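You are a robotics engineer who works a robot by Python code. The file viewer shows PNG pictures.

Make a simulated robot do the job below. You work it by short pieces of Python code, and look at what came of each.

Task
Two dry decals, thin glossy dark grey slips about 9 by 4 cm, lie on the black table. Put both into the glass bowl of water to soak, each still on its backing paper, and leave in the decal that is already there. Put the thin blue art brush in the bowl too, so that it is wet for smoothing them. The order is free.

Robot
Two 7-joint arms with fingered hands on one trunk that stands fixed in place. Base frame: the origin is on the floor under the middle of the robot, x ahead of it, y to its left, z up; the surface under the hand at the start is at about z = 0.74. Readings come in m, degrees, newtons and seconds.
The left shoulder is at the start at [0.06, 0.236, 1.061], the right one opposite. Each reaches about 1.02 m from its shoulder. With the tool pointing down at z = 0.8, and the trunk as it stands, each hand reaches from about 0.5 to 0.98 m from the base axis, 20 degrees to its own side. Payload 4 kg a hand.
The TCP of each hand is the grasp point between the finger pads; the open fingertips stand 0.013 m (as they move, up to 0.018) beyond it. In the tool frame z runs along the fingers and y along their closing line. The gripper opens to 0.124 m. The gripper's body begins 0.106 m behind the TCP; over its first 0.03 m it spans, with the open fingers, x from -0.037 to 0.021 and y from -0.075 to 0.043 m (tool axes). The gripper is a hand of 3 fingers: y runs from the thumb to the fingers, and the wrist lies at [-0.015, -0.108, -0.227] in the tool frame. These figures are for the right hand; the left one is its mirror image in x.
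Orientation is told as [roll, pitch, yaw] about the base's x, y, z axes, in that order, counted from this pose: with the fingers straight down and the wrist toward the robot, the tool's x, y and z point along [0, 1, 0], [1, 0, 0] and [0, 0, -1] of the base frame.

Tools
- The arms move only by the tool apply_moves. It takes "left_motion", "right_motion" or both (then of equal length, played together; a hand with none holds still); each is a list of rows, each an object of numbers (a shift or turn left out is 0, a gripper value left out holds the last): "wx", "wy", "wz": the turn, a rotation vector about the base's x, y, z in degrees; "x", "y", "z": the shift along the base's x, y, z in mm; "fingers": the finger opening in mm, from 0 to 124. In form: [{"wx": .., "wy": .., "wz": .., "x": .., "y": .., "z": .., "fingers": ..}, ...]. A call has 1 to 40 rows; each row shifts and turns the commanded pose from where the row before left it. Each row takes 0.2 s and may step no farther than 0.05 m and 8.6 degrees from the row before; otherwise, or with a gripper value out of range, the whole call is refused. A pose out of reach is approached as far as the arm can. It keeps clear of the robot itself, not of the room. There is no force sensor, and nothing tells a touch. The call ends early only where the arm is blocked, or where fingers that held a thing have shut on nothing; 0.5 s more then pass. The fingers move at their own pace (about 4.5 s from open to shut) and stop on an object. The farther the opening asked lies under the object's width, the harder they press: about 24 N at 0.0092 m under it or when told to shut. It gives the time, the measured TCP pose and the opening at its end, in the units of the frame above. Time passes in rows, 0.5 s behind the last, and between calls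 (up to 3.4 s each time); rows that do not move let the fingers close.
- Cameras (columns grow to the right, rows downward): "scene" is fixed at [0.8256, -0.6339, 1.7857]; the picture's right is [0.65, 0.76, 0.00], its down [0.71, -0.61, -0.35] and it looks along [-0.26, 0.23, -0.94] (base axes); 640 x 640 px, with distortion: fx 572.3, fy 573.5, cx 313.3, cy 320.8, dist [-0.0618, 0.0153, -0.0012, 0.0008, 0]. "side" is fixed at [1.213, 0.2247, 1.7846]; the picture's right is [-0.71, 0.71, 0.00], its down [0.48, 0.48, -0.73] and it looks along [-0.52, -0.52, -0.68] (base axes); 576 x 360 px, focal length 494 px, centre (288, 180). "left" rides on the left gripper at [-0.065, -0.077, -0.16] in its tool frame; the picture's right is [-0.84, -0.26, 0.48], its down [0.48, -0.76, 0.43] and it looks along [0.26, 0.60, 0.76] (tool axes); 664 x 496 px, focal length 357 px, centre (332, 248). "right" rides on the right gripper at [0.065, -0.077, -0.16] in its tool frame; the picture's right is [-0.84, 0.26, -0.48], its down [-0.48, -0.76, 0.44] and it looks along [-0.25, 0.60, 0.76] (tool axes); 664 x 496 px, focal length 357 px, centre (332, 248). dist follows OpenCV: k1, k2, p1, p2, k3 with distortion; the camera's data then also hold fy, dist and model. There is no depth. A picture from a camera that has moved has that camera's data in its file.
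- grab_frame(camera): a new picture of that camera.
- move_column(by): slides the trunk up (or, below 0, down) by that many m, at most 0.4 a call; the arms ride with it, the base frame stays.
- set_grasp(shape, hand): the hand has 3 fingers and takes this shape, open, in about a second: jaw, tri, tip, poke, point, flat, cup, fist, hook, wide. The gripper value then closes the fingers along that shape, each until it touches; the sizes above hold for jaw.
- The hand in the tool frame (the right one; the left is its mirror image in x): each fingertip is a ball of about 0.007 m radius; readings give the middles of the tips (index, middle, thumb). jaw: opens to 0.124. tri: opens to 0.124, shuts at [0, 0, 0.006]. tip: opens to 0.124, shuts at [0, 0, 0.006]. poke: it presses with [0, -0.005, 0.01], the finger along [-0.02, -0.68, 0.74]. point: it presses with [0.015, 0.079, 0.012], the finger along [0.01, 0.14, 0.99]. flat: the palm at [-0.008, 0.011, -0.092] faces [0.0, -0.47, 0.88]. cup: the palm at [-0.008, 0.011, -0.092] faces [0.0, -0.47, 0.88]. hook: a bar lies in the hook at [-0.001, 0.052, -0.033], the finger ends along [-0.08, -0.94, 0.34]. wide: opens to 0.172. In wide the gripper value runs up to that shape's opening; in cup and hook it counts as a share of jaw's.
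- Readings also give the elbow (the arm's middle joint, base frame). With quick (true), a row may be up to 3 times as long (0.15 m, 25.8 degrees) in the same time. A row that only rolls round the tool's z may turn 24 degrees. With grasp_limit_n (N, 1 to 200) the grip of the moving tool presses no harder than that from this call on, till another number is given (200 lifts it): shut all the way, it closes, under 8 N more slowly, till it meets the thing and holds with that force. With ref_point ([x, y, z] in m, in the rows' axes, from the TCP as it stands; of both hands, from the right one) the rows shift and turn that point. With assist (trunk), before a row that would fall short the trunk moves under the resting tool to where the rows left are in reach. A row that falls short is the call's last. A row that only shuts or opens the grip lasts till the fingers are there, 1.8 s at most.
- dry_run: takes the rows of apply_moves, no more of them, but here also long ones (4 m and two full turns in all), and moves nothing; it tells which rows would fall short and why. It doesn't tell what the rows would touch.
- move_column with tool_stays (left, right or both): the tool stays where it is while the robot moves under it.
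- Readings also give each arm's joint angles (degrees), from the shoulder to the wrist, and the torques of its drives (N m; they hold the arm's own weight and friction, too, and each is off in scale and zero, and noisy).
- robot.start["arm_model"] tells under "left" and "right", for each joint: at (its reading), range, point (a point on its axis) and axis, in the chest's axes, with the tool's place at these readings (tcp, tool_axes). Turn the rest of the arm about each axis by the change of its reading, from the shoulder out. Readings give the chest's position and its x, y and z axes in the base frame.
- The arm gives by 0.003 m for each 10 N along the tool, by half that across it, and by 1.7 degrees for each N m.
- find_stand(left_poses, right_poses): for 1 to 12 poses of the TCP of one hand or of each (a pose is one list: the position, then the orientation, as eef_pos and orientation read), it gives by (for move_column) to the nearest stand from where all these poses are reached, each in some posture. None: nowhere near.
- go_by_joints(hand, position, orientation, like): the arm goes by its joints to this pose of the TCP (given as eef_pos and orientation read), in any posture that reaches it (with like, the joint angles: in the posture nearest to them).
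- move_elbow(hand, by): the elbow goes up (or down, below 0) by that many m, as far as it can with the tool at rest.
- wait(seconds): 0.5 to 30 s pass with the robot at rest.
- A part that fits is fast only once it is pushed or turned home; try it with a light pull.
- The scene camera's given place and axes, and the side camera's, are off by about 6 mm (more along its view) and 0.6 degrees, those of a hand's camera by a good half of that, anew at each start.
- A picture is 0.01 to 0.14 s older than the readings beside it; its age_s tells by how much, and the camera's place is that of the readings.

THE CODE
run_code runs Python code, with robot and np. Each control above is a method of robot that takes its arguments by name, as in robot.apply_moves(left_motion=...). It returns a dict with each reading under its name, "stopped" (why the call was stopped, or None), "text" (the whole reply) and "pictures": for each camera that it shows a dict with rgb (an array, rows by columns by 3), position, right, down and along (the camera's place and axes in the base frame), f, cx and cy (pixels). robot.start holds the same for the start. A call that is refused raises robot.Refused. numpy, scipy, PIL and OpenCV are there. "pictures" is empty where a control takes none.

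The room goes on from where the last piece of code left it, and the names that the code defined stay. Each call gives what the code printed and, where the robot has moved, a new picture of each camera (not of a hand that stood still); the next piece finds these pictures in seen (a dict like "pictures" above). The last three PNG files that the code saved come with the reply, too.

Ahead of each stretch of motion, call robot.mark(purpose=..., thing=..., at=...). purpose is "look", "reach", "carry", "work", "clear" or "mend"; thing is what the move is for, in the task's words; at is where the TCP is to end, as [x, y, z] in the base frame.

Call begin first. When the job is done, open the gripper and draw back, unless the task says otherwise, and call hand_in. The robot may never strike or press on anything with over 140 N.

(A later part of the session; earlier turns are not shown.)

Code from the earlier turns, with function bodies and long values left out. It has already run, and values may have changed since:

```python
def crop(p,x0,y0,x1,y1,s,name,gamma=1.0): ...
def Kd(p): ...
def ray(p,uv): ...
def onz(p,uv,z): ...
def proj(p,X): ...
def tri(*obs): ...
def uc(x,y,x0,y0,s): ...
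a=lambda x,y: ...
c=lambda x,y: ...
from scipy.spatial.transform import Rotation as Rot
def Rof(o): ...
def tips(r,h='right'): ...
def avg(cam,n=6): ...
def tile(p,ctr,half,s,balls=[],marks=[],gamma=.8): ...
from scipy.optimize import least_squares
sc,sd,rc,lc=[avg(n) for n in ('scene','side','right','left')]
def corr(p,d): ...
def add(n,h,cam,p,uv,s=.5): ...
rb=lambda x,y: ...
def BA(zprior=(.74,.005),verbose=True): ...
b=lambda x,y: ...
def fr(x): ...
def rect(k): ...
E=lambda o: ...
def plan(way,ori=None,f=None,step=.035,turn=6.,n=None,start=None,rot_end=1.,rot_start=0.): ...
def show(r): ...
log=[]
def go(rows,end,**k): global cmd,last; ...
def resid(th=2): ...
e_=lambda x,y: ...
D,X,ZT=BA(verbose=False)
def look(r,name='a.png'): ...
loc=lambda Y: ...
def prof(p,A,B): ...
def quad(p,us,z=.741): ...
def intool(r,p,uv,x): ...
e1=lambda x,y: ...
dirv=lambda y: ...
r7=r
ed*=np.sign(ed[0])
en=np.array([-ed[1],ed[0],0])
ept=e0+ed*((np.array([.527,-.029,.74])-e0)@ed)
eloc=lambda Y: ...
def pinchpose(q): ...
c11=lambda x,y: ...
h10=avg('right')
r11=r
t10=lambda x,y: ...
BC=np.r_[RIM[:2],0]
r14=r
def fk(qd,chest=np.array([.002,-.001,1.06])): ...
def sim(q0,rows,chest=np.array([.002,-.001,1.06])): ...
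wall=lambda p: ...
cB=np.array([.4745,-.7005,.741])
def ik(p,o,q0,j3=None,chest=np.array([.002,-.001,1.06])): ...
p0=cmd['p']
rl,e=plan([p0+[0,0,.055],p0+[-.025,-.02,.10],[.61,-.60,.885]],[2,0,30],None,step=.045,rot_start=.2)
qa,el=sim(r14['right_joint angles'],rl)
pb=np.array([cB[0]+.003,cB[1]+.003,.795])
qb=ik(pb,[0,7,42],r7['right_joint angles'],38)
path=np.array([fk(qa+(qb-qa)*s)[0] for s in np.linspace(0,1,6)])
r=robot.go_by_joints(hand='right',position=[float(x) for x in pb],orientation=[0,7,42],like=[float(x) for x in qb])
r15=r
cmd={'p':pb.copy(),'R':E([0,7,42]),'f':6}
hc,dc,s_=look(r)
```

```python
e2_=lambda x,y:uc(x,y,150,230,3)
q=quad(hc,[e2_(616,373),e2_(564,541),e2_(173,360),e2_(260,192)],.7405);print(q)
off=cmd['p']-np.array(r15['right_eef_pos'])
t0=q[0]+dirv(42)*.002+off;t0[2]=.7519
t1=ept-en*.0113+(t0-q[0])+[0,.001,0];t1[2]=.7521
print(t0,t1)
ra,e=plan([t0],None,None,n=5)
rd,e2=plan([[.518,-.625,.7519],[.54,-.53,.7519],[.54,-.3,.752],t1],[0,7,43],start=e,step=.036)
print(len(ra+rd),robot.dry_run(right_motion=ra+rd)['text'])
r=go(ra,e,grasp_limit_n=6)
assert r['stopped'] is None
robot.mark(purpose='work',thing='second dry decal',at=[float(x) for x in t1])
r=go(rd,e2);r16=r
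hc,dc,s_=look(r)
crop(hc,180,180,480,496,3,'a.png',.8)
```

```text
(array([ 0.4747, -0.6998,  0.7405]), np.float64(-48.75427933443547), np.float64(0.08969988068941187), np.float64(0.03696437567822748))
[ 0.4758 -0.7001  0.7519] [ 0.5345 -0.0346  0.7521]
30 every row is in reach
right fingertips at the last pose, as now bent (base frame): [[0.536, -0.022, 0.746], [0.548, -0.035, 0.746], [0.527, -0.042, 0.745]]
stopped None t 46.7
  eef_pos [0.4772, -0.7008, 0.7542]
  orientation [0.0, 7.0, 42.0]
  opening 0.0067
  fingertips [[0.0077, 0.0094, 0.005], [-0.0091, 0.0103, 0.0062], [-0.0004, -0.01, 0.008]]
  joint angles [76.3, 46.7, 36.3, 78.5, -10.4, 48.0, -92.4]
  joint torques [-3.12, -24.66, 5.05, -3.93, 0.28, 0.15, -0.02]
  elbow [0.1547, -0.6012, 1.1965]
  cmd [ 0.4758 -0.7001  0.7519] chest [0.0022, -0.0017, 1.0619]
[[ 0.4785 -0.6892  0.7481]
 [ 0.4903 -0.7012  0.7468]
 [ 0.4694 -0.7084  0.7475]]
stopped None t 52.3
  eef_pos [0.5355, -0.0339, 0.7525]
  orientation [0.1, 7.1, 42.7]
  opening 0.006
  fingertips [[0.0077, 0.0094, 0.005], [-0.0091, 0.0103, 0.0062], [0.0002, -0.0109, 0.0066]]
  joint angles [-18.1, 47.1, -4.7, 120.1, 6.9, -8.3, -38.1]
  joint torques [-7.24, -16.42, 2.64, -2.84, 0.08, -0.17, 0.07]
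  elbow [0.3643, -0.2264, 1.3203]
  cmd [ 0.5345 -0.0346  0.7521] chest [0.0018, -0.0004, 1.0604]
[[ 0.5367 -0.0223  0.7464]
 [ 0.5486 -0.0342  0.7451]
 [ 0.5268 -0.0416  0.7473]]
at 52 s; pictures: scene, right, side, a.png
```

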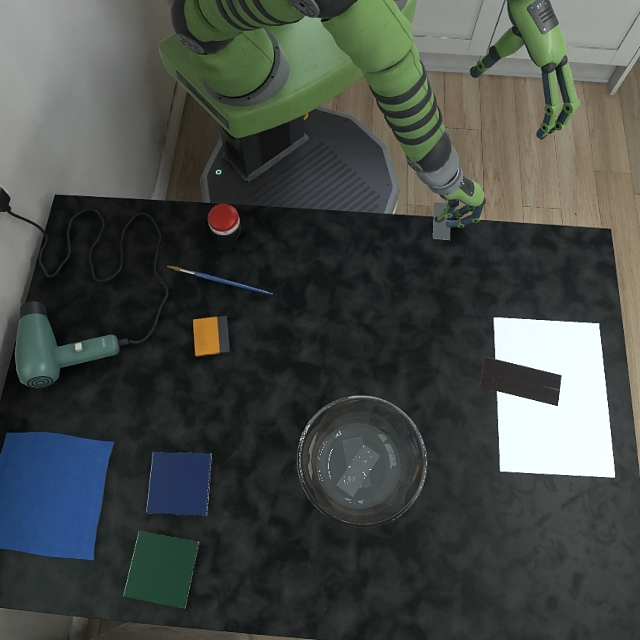

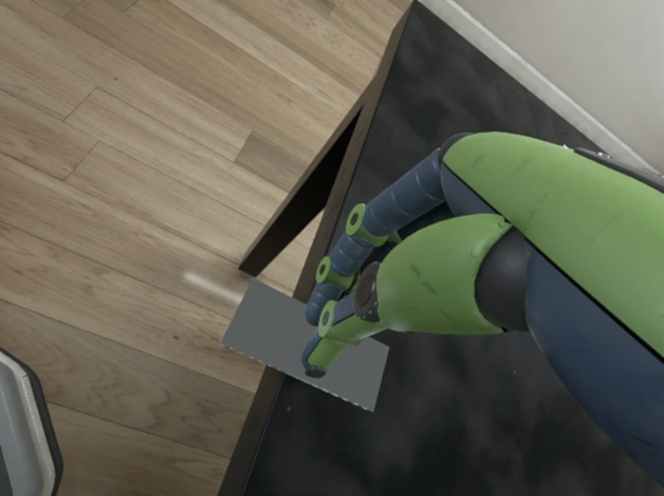

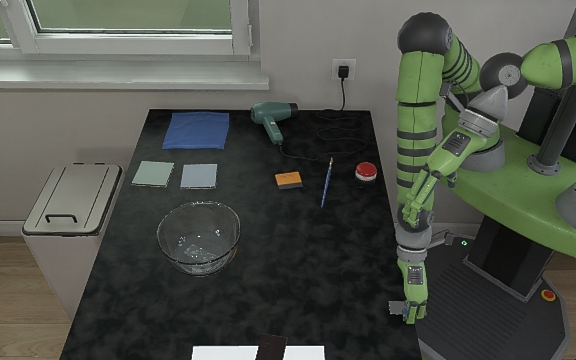

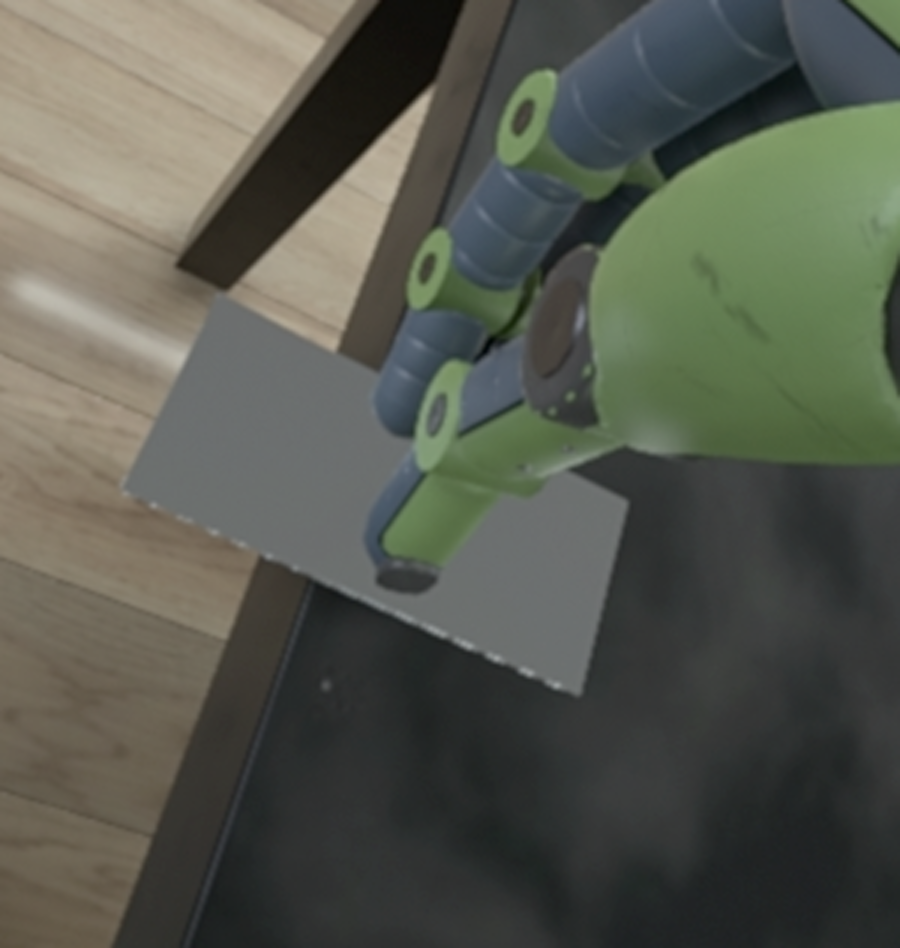

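```python
us=[e_(629,500),e_(581,697),e_(121,491),e_(219,291)]
q=quad(hc,us,.7405);print(q)
print('corners',[eloc(onz(hc,u,.7405)) for u in us],'centre',eloc(q[0]),'edge',[eloc(onz(hc,e_(*u),.7395)) for u in [(315,583),(189,945)]])
tp,yp=pinchpose(q)
robot.mark(purpose='reach',thing='second dry decal',at=[float(x) for x in tp])
ra,e=plan([cmd['p']+[0,0,.014]],None,None,n=3)
ra[-1]['fingers']=18;e['f']=18
r=go(ra,e);r17=r
hc,dc,s_=look(r)
crop(hc,180,180,480,496,3,'b.png',.8)
```

```text
(array([ 0.5318, -0.0347,  0.7405]), np.float64(-46.9497031908072), np.float64(0.08896210486014416), np.float64(0.03686183976655437))
corners [array([ 16.2, -54.8,   0.5]), array([-20.8, -53.5,   0.5]), array([-17.4,  35.3,   0.5]), array([19.4, 34.2,  0.5])] centre [-0.7 -9.7  0.5] edge [array([-19.3,  -0.1,  -0.5]), array([-70.9,  -0. ,  -0.5])]
stopped None t 53.9
  eef_pos [0.5335, -0.0338, 0.7673]
  orientation [0.1, 7.1, 42.8]
  opening 0.0176
  fingertips [[0.0088, 0.017, 0.0048], [-0.0085, 0.0153, 0.005], [-0.0004, -0.0154, 0.0074]]
  joint angles [-19.1, 45.5, -5.3, 120.5, 7.2, -7.0, -37.9]
  joint torques [-6.52, -18.54, 2.68, -4.3, -0.05, -0.48, -0.01]
  elbow [0.356, -0.2283, 1.3287]
  cmd [ 0.5345 -0.0346  0.7661] chest [0.002, -0.0003, 1.0604]
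[[ 0.5395 -0.0163  0.7605]
 [ 0.55   -0.0301  0.7604]
 [ 0.5219 -0.0451  0.7619]]
at 54 s; pictures: scene, right, side, a.png, b.png
```

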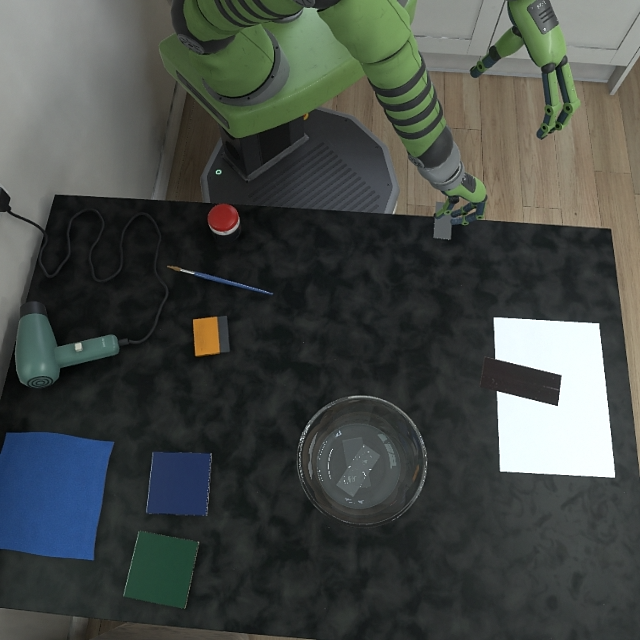

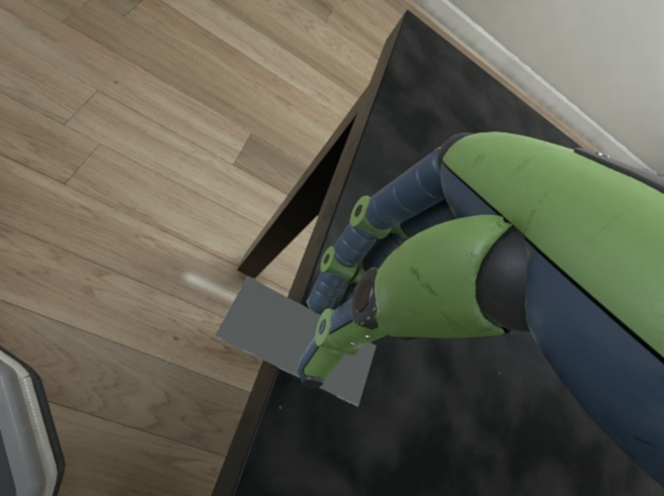

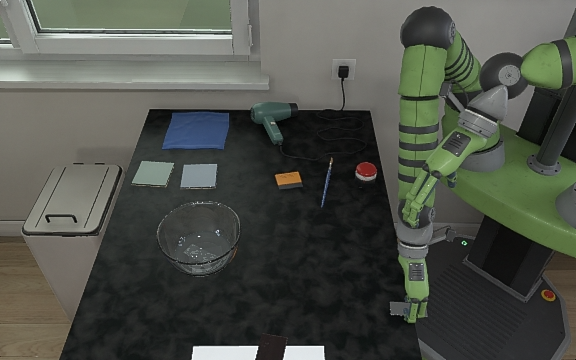

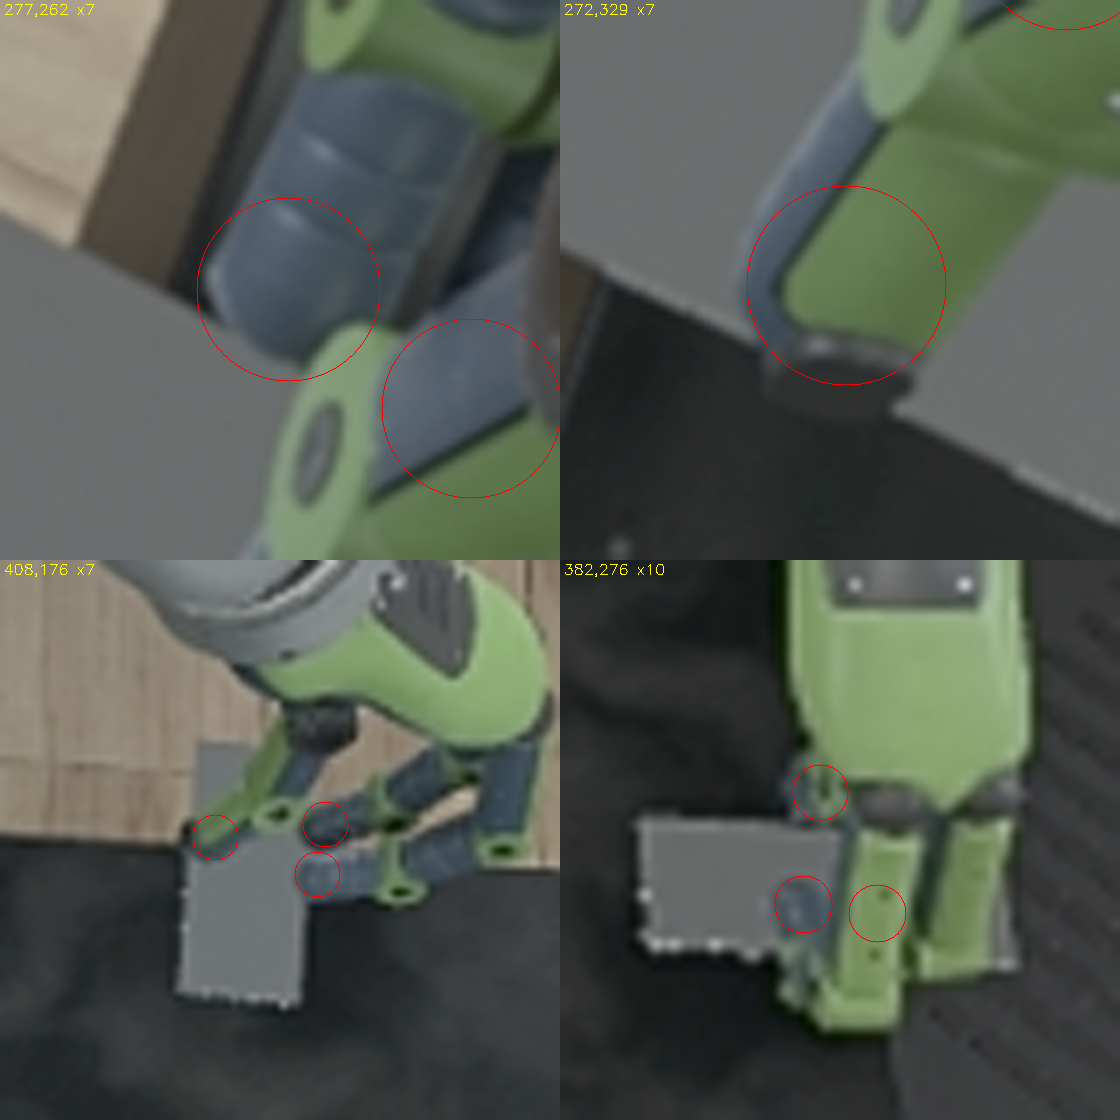

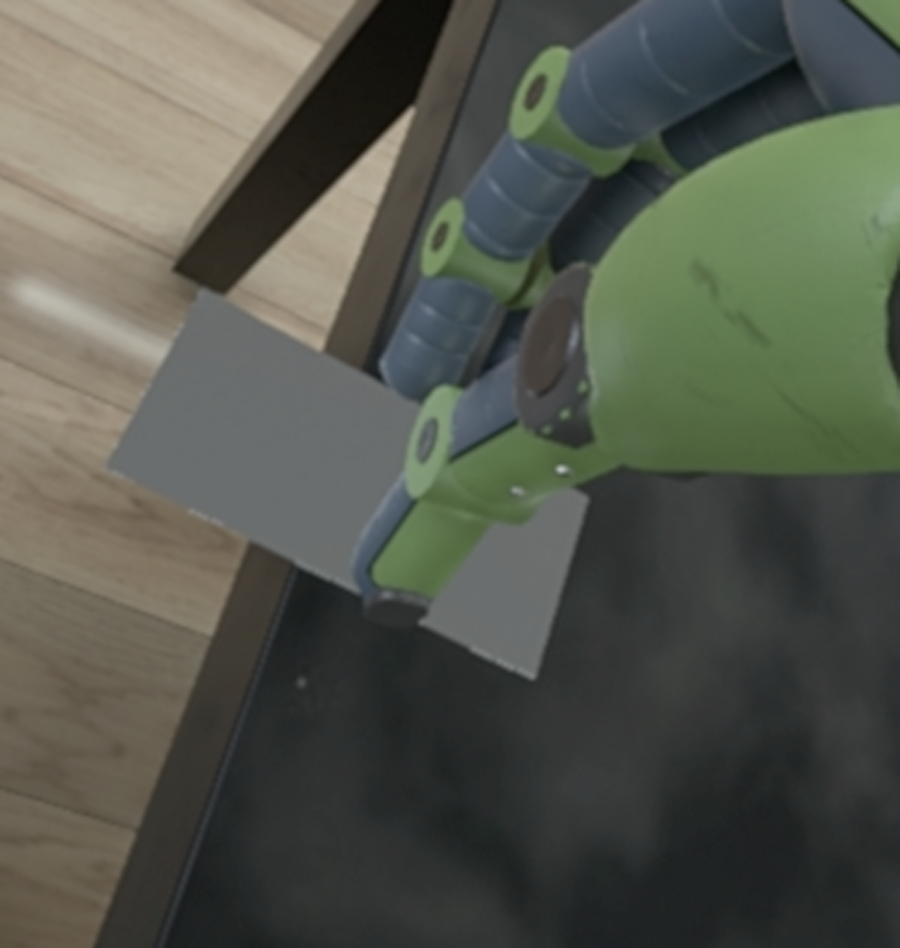

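```python
us=[e_(590,495),e_(536,682),e_(106,465),e_(203,287)]
q=quad(hc,us,.7405);print(q)
print('corners',[eloc(onz(hc,u,.7405)) for u in us],'centre',eloc(q[0]),'edge',[eloc(onz(hc,e_(*u),.7395)) for u in [(297,570),(161,945)]])
assert eloc(q[0])[1]<-6
tp,yp=pinchpose(q);print(tp,yp)
rb_,e=plan([[tp[0],tp[1],.774]],[0,-19,yp],66,n=7)
rc_,e=plan([[tp[0],tp[1],.744]],None,66,n=4,start=e)
dr=robot.dry_run(right_motion=rb_+rc_)['text'];print(dr);assert 'every row' in dr
r=go(rb_+rc_,e);r18=r
hc,dc,s_=look(r)
crop(hc,180,180,480,496,3,'b.png',.8)
crop(s_,400,165,485,250,11,'c.png',.8)
```

```text
(array([ 0.5321, -0.032 ,  0.7405]), np.float64(-48.784959239411855), np.float64(0.08916732417869216), np.float64(0.036672431111738006))
corners [array([ 17.1, -53.5,   0.5]), array([-20.3, -51.4,   0.5]), array([-13.4,  37.6,   0.5]), array([22.4, 35.4,  0.5])] centre [ 1.4 -8.   0.5] edge [array([-17.5,  -0.4,  -0.5]), array([-74.6,  -0.1,  -0.5])]
[ 0.5062 -0.0132  0.7325] 41.215040760588145
every row is in reach
right fingertips at the last pose, as now bent (base frame): [[0.514, 0.005, 0.744], [0.525, -0.009, 0.744], [0.497, -0.021, 0.731]]
stopped None t 56.6
  eef_pos [0.5066, -0.0139, 0.7447]
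  orientation [0.0, -19.0, 41.2]
  opening 0.0634
  fingertips [[0.0073, 0.0392, 0.0049], [-0.0095, 0.0401, 0.005], [-0.0006, -0.0388, 0.006]]
  joint angles [4.0, 53.1, 11.5, 135.8, -13.1, -49.5, -37.1]
  joint torques [-6.65, -18.09, 4.2, -0.72, -0.48, -0.9, 0.01]
  elbow [0.4036, -0.3191, 1.2488]
  cmd [ 0.5062 -0.0132  0.744 ] chest [0.002, -0.0006, 1.0601]
[[ 0.5309  0.0171  0.7528]
 [ 0.5426  0.005   0.753 ]
 [ 0.4809 -0.0372  0.7264]]
at 57 s; pictures: scene, right, side, a.png, b.png, c.png
```

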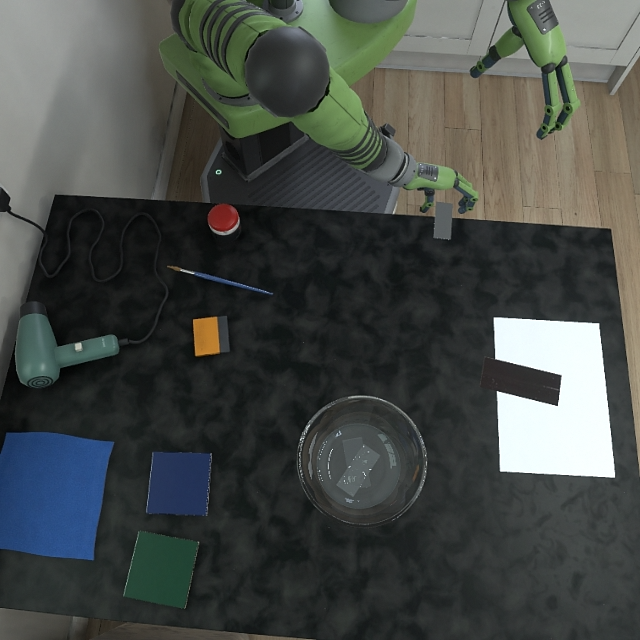

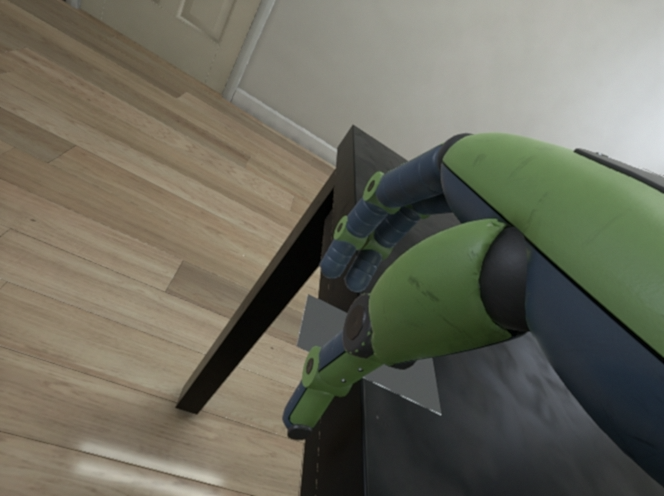

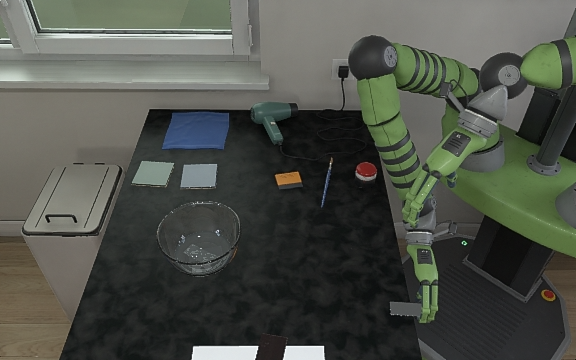

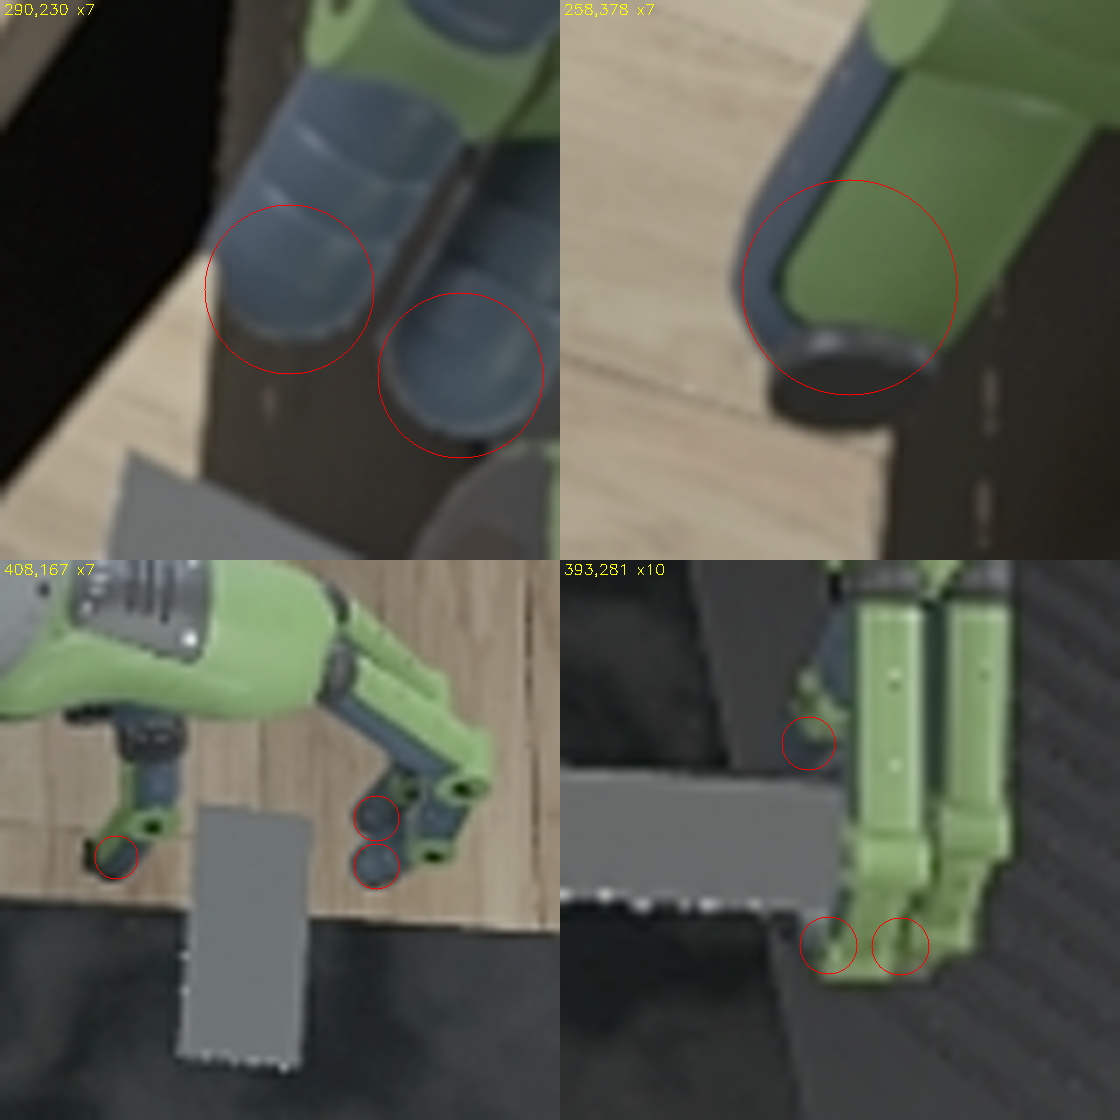

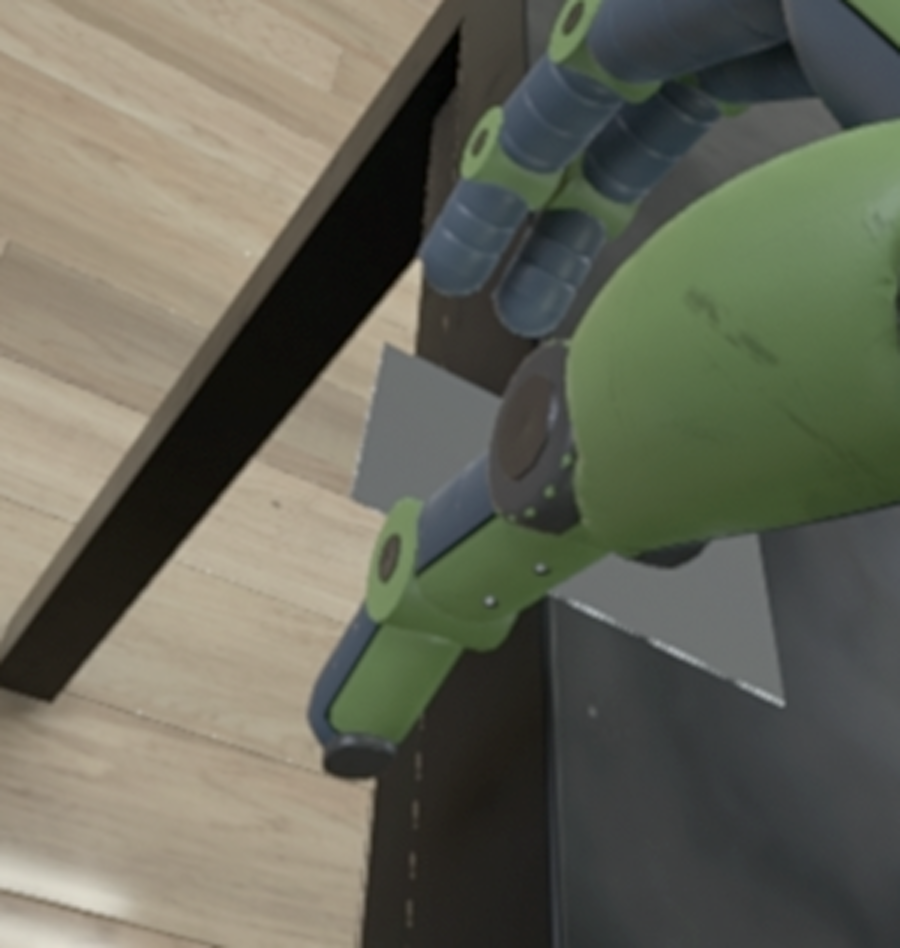

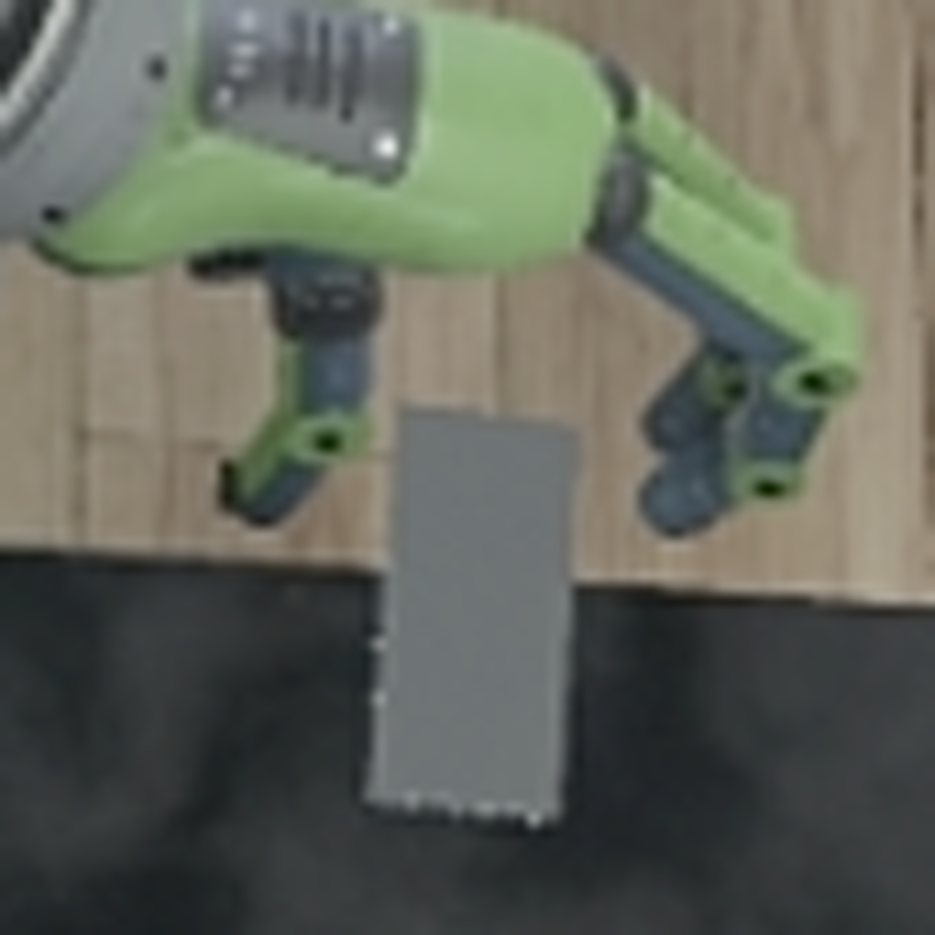

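```python
def frame(p,us):
    Q=np.array([onz(p,e_(*u),.7405) for u in us]);d=Q[2]-Q[1]
    print([eloc(x) for x in Q],np.linalg.norm(Q[0]-Q[1]),np.linalg.norm(d))
    return (Q[0]+Q[1])/2,np.degrees(np.arctan2(d[1],d[0]))+90
hc10=corr(h10,D['right'])
oA,aA=frame(hc10,[(393,308),(362,459),(787,676)])
oB,aB=frame(hc,[(385,342),(351,496),(785,706)])
print('edge',[eloc(onz(hc,e_(*u),.7395)) for u in [(552,620),(558,940)]])
print('speck',eloc(onz(hc10,e_(560,709),.74)),eloc(onz(hc,e_(592,712),.74)))
relA=E([0,0,-aA]).apply(np.array(r11['right_eef_pos'])-oA);print(aA,aB,relA)
tB=oB+E([0,0,aB]).apply(relA);yB=48.2-aA+aB
print(eloc(tB),yB,'now',eloc(np.array(r18['right_eef_pos'])),[eloc(t) for t in tips(r18)])
print([eloc(tB+Rof([0,-20.7,yB])@np.array(x)) for x in ([.008,.032,.005],[-.009,.032,.005],[-.009,.04,.005])])
```

```text
[array([27.5, 35.7,  0.5]), array([-9.5, 33.1,  0.5]), array([ -5.6, -57. ,   0.5])] 0.0370519179737704 0.09018298062815396
[array([23.4, 34.2,  0.5]), array([-12.4,  36.9,   0.5]), array([-18.8, -53.4,   0.5])] 0.03589906050768499 0.09050453337072382
edge [array([-19.4,  -2.6,  -0.5]), array([-65.5,  -1.5,  -0.5])]
speck [-33.6  -8.9   0. ] [-33.   -9.4   0. ]
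47.64149971890017 41.09972946852597 [-0.0064 -0.0143 -0.0081]
[-1.9 21.7 -7.6] 41.658229749625804 now [-3.7 22.8  4.7] [array([35.4, 27.4, 12.8]), array([35.1, 10.6, 13. ]), array([-38.4,  24.6, -13.6])]
[array([30.2, 27.8, -1. ]), array([29.1, 10.8, -1. ]), array([36.6, 10.3,  1.9])]
at 57 s; pictures: none, as the robot has not moved
```

```python
t=cmd['p']+ed*.0015-en*.0012+[0,0,-.0117]
rows,e=plan([t],[0,-20.8,41.5],62,n=3)
rows+=[{'fingers':56},{'fingers':50},{'fingers':42},{}];e['f']=42
r=go(rows,e,grasp_limit_n=6);r19=r
hc,dc,s_=look(r)
crop(hc,240,180,540,496,3,'b.png',.8)
crop(s_,400,165,485,250,11,'c.png',.8)
print('tips',[eloc(t) for t in tips(r)])
```

```text
stopped None t 59.8
  eef_pos [0.5083, -0.012, 0.7322]
  orientation [0.3, -20.7, 41.3]
  opening 0.0371
  fingertips [[0.0073, 0.024, 0.0049], [-0.0086, 0.0265, 0.0048], [0.0, -0.0228, 0.0072]]
  joint angles [5.5, 55.8, 11.3, 134.8, -16.0, -52.2, -36.9]
  joint torques [-7.01, -18.73, 4.48, -0.07, -0.4, -0.8, 0.05]
  elbow [0.4108, -0.3262, 1.2314]
  cmd [ 0.5081 -0.013   0.7323] chest [0.002, -0.0006, 1.0601]
[[ 0.5216  0.0095  0.7361]
 [ 0.5339 -0.001   0.737 ]
 [ 0.4942 -0.0244  0.7174]]
tips [array([23.5, 28.6, -3.9]), array([24.7, 12.6, -3. ]), array([-19.9,  24.3, -22.6])]
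at 60 s; pictures: scene, right, side, a.png, b.png, c.png
```

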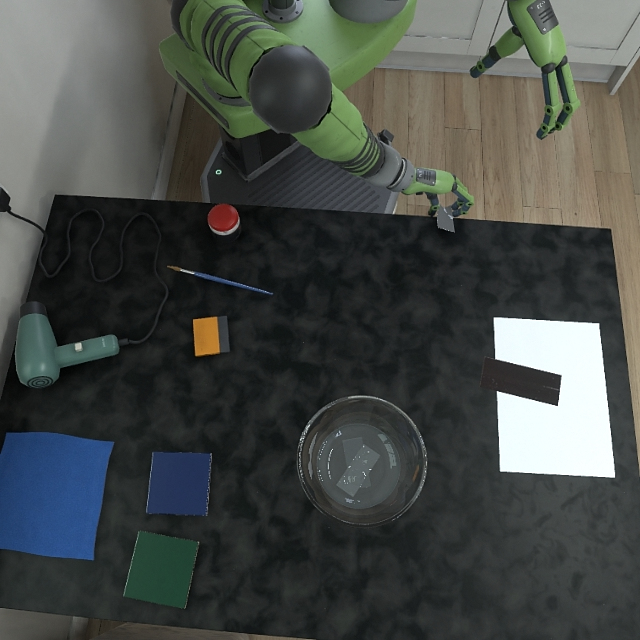

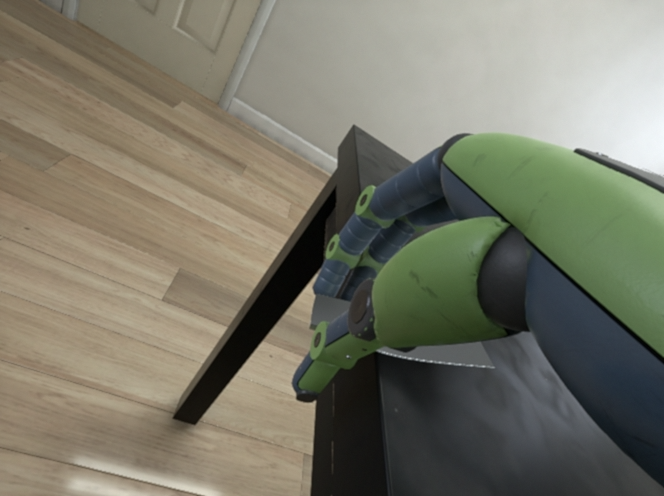

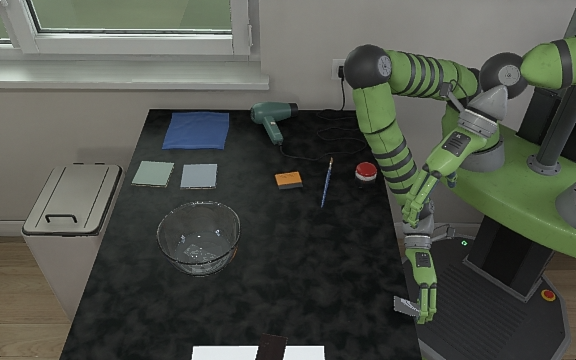

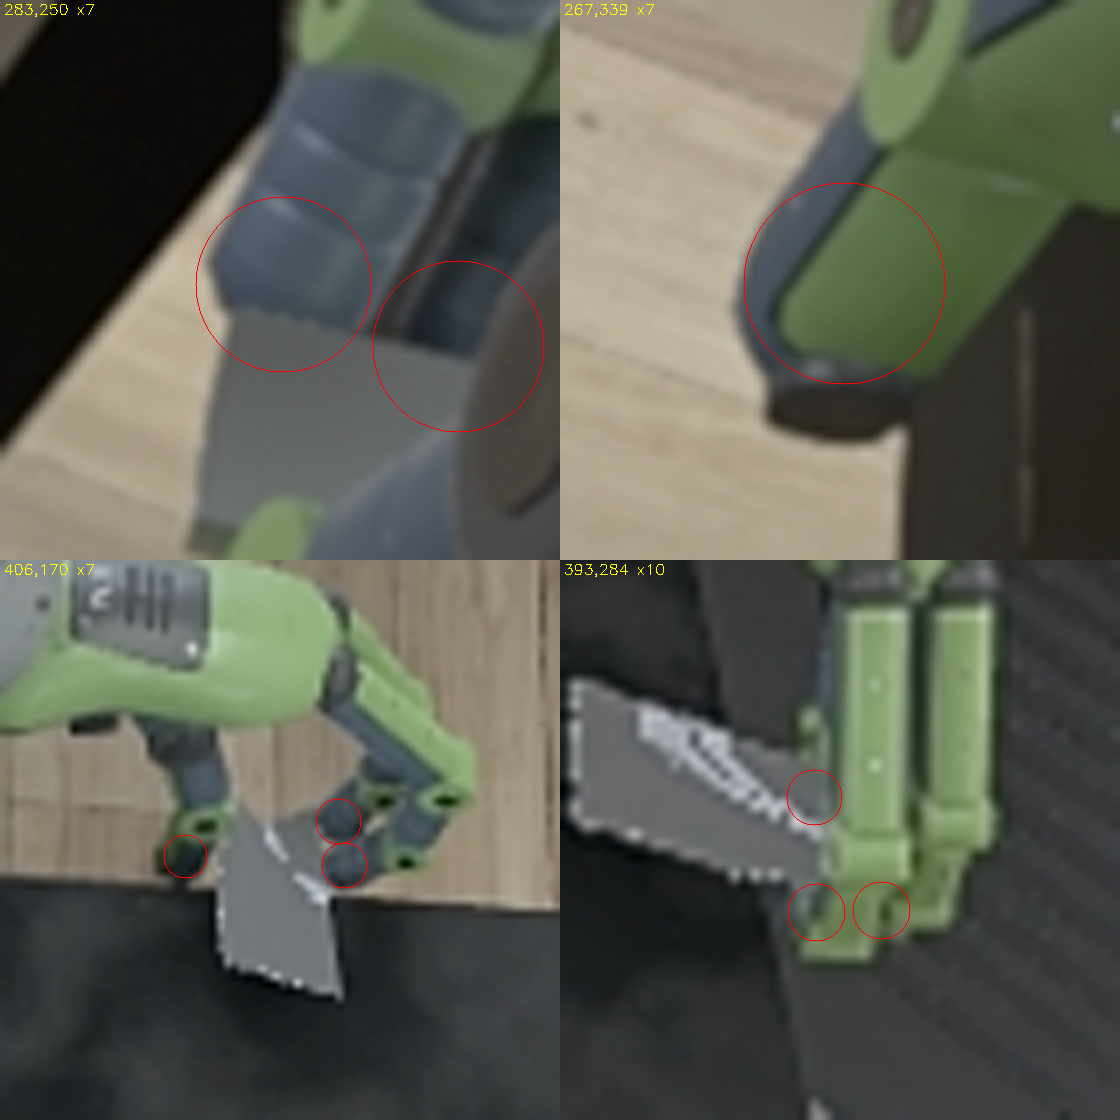

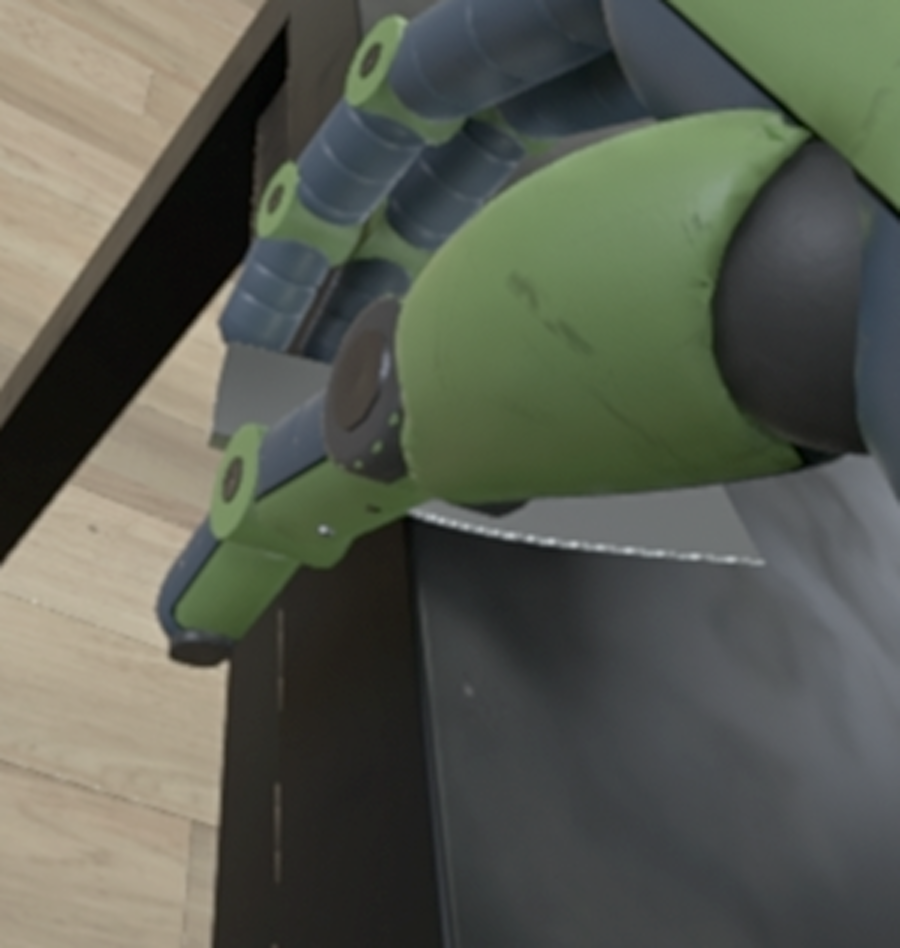

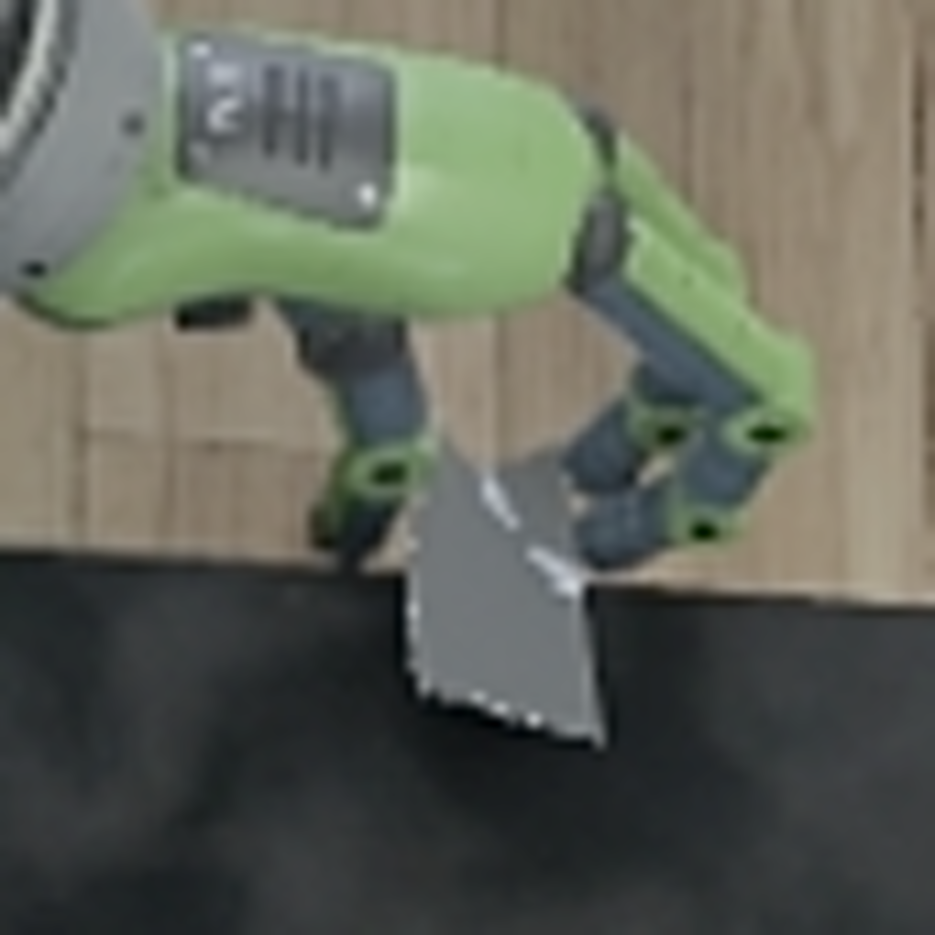

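```python
yb=10
t=BC+dirv(yb+90)*.029+dirv(yb)*(-.018);t[2]=.79
p0=cmd['p']
rows,e=plan([p0+[0,0,.02],p0+[0,0,.042],p0-en*.03+[0,0,.075],[.60,-.17,.86],[.68,-.31,.90],[t[0]-.012,t[1]+.025,.893],[t[0],t[1],.85],t],[6,-10,yb],None,step=.038,rot_start=.08,rot_end=.85)
q_,el=sim(r19['right_joint angles'],rows);print(len(rows),q_.round(),wall(el).min(),el[-1])
dr=robot.dry_run(right_motion=rows)['text'];print(dr);assert 'every row' in dr and el[:,2].min()>.95
robot.mark(purpose='carry',thing='second dry decal',at=[float(x) for x in t])
r=go(rows,e);r20=r
hc,dc,s_=look(r)
crop(hc,180,230,520,496,3,'a.png',.8)
crop(s_,280,370,450,540,6,'b.png',.8)
```

```text
24 [ 54.  57.  43.  77. -38.  17. -23.] 0.29682768302989543 [ 0.289  -0.5509  1.1517]
every row is in reach
right fingertips at the last pose, as now bent (base frame): [[0.788, -0.47, 0.79], [0.793, -0.486, 0.788], [0.743, -0.486, 0.778]]
stopped None t 66.1
  eef_pos [0.7649, -0.4823, 0.7909]
  orientation [6.3, -9.9, 9.8]
  opening 0.0332
  fingertips [[0.0081, 0.0226, 0.0058], [-0.0092, 0.0253, 0.0055], [-0.0022, -0.0232, 0.0086]]
  joint angles [53.7, 56.8, 43.6, 77.6, -38.5, 16.8, -22.4]
  joint torques [-7.32, -25.68, 8.03, -4.26, 0.27, -0.7, -0.02]
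  elbow [0.2872, -0.5516, 1.1502]
  cmd [ 0.7643 -0.4831  0.79  ] chest [0.0024, -0.0018, 1.0608]
[[ 0.7862 -0.4698  0.79  ]
 [ 0.792  -0.4863  0.7889]
 [ 0.7441 -0.4872  0.7783]]
at 66 s; pictures: scene, right, side, a.png, b.png
```

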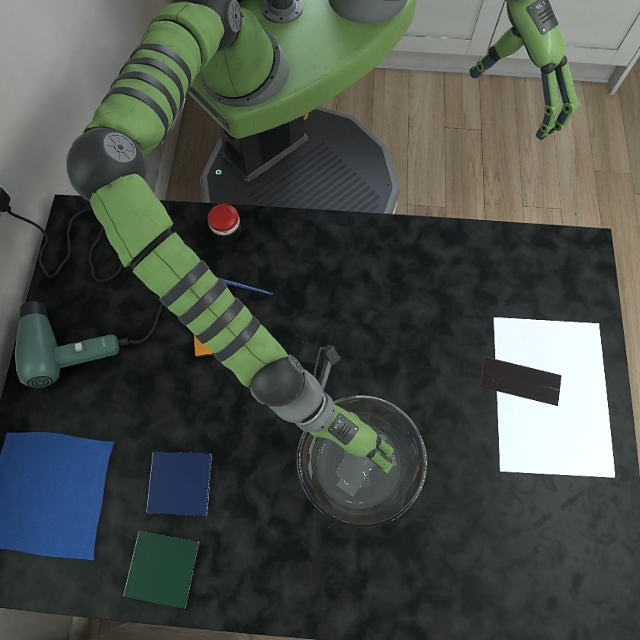

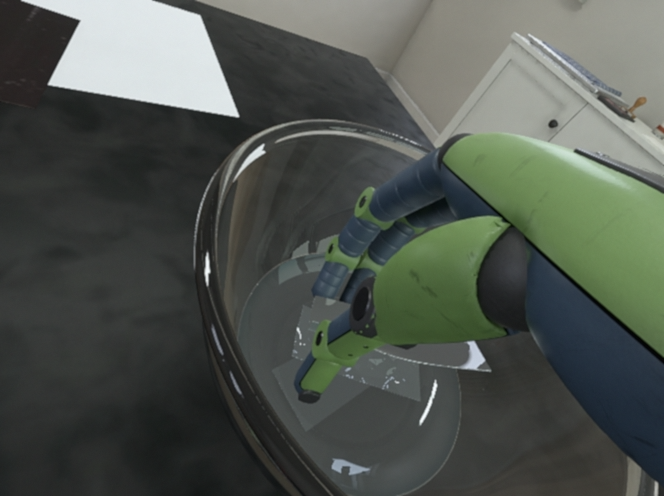

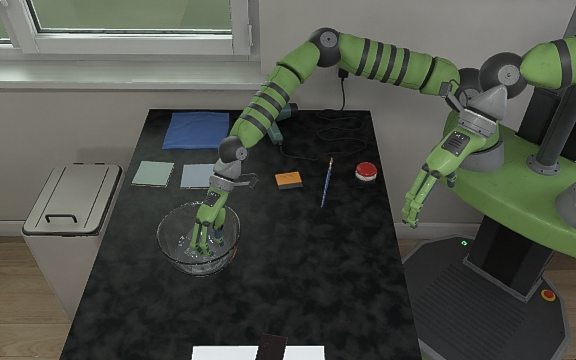

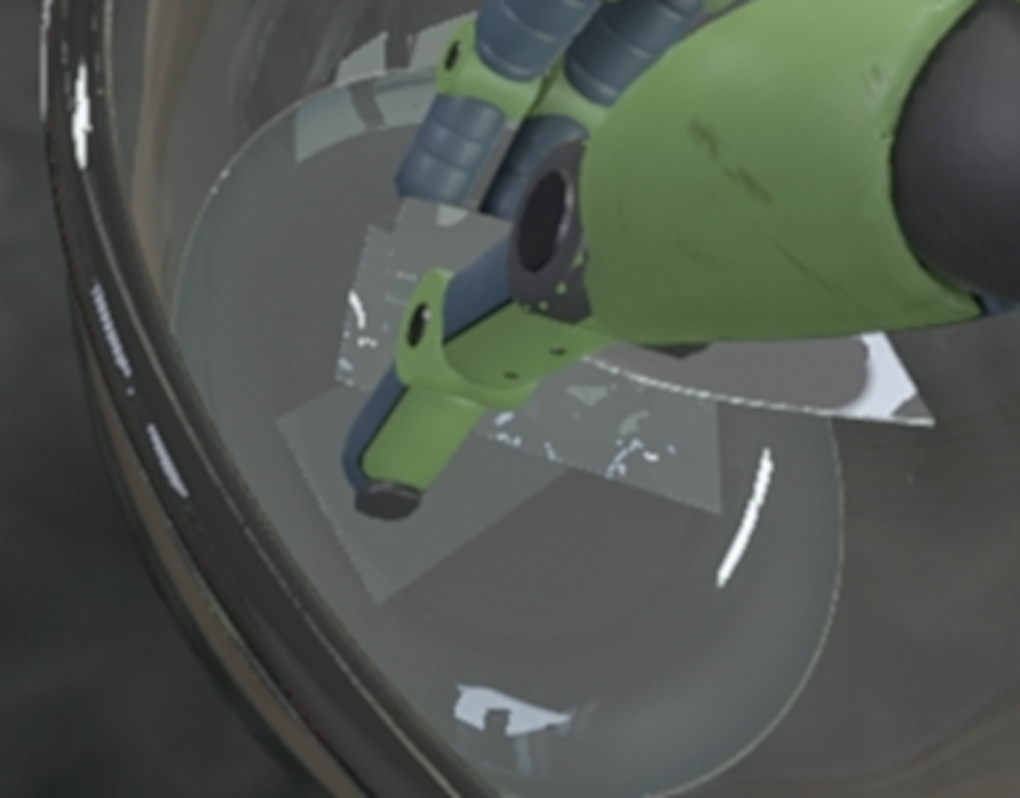

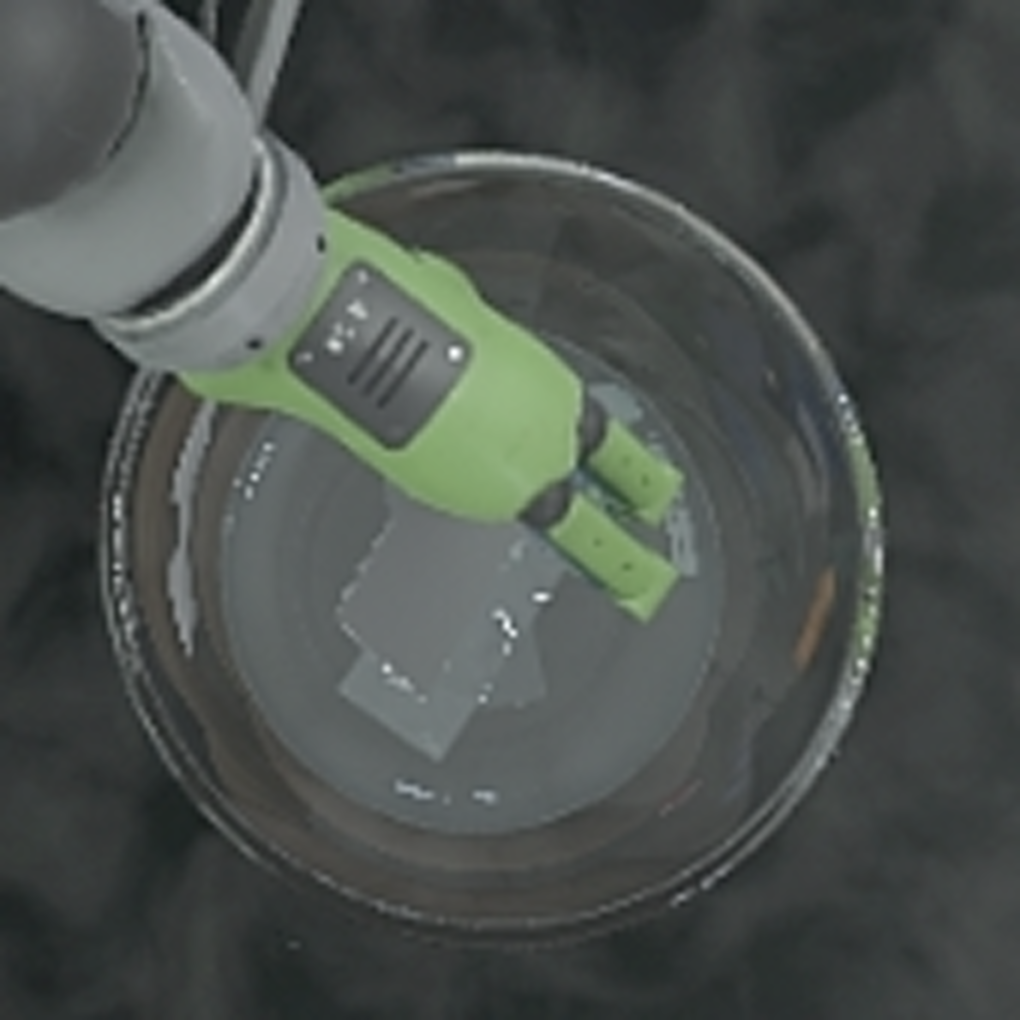

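```python
robot.mark(purpose='clear',thing='second dry decal',at=[float(x) for x in cmd['p']])
r=go([{'fingers':64}],dict(cmd,f=64));r21=r
hc,dc,s_=look(r)
crop(hc,180,230,520,496,3,'a.png',.8)
crop(s_,280,370,450,540,6,'b.png',.8)
crop(sc,160,250,280,310,10,'c.png',.8)
scc=corr(sc,D['scene'])
print(X['tip'],X['end'])
for u in [(221,157),(300,179),(387,200),(500,230),(620,262),(740,293),(860,324)]: print(onz(scc,a(*u),.745))
```

```text
stopped None t 67.1
  eef_pos [0.7649, -0.4826, 0.7904]
  orientation [6.3, -9.9, 9.8]
  opening 0.0639
  fingertips [[0.008, 0.0387, 0.0053], [-0.0092, 0.0388, 0.0052], [0.0001, -0.0392, 0.0057]]
  joint angles [53.7, 56.9, 43.6, 77.5, -38.5, 16.8, -22.5]
  joint torques [-7.54, -26.38, 7.92, -3.97, 0.25, -0.78, 0.04]
  elbow [0.2872, -0.5516, 1.1502]
  cmd [ 0.7643 -0.4831  0.79  ] chest [0.0024, -0.0018, 1.0608]
[[ 0.8018 -0.4676  0.7927]
 [ 0.8051 -0.4844  0.791 ]
 [ 0.7277 -0.4883  0.7781]]
[ 0.2406 -0.539   0.7483] [ 0.4279 -0.4115  0.7421]
[ 0.2387 -0.5387  0.745 ]
[ 0.2632 -0.523   0.745 ]
[ 0.2889 -0.5051  0.745 ]
[ 0.323  -0.4827  0.745 ]
[ 0.3588 -0.4591  0.745 ]
[ 0.394  -0.4356  0.745 ]
[ 0.4288 -0.4123  0.745 ]
at 67 s; pictures: scene, right, side, a.png, b.png, c.png
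```

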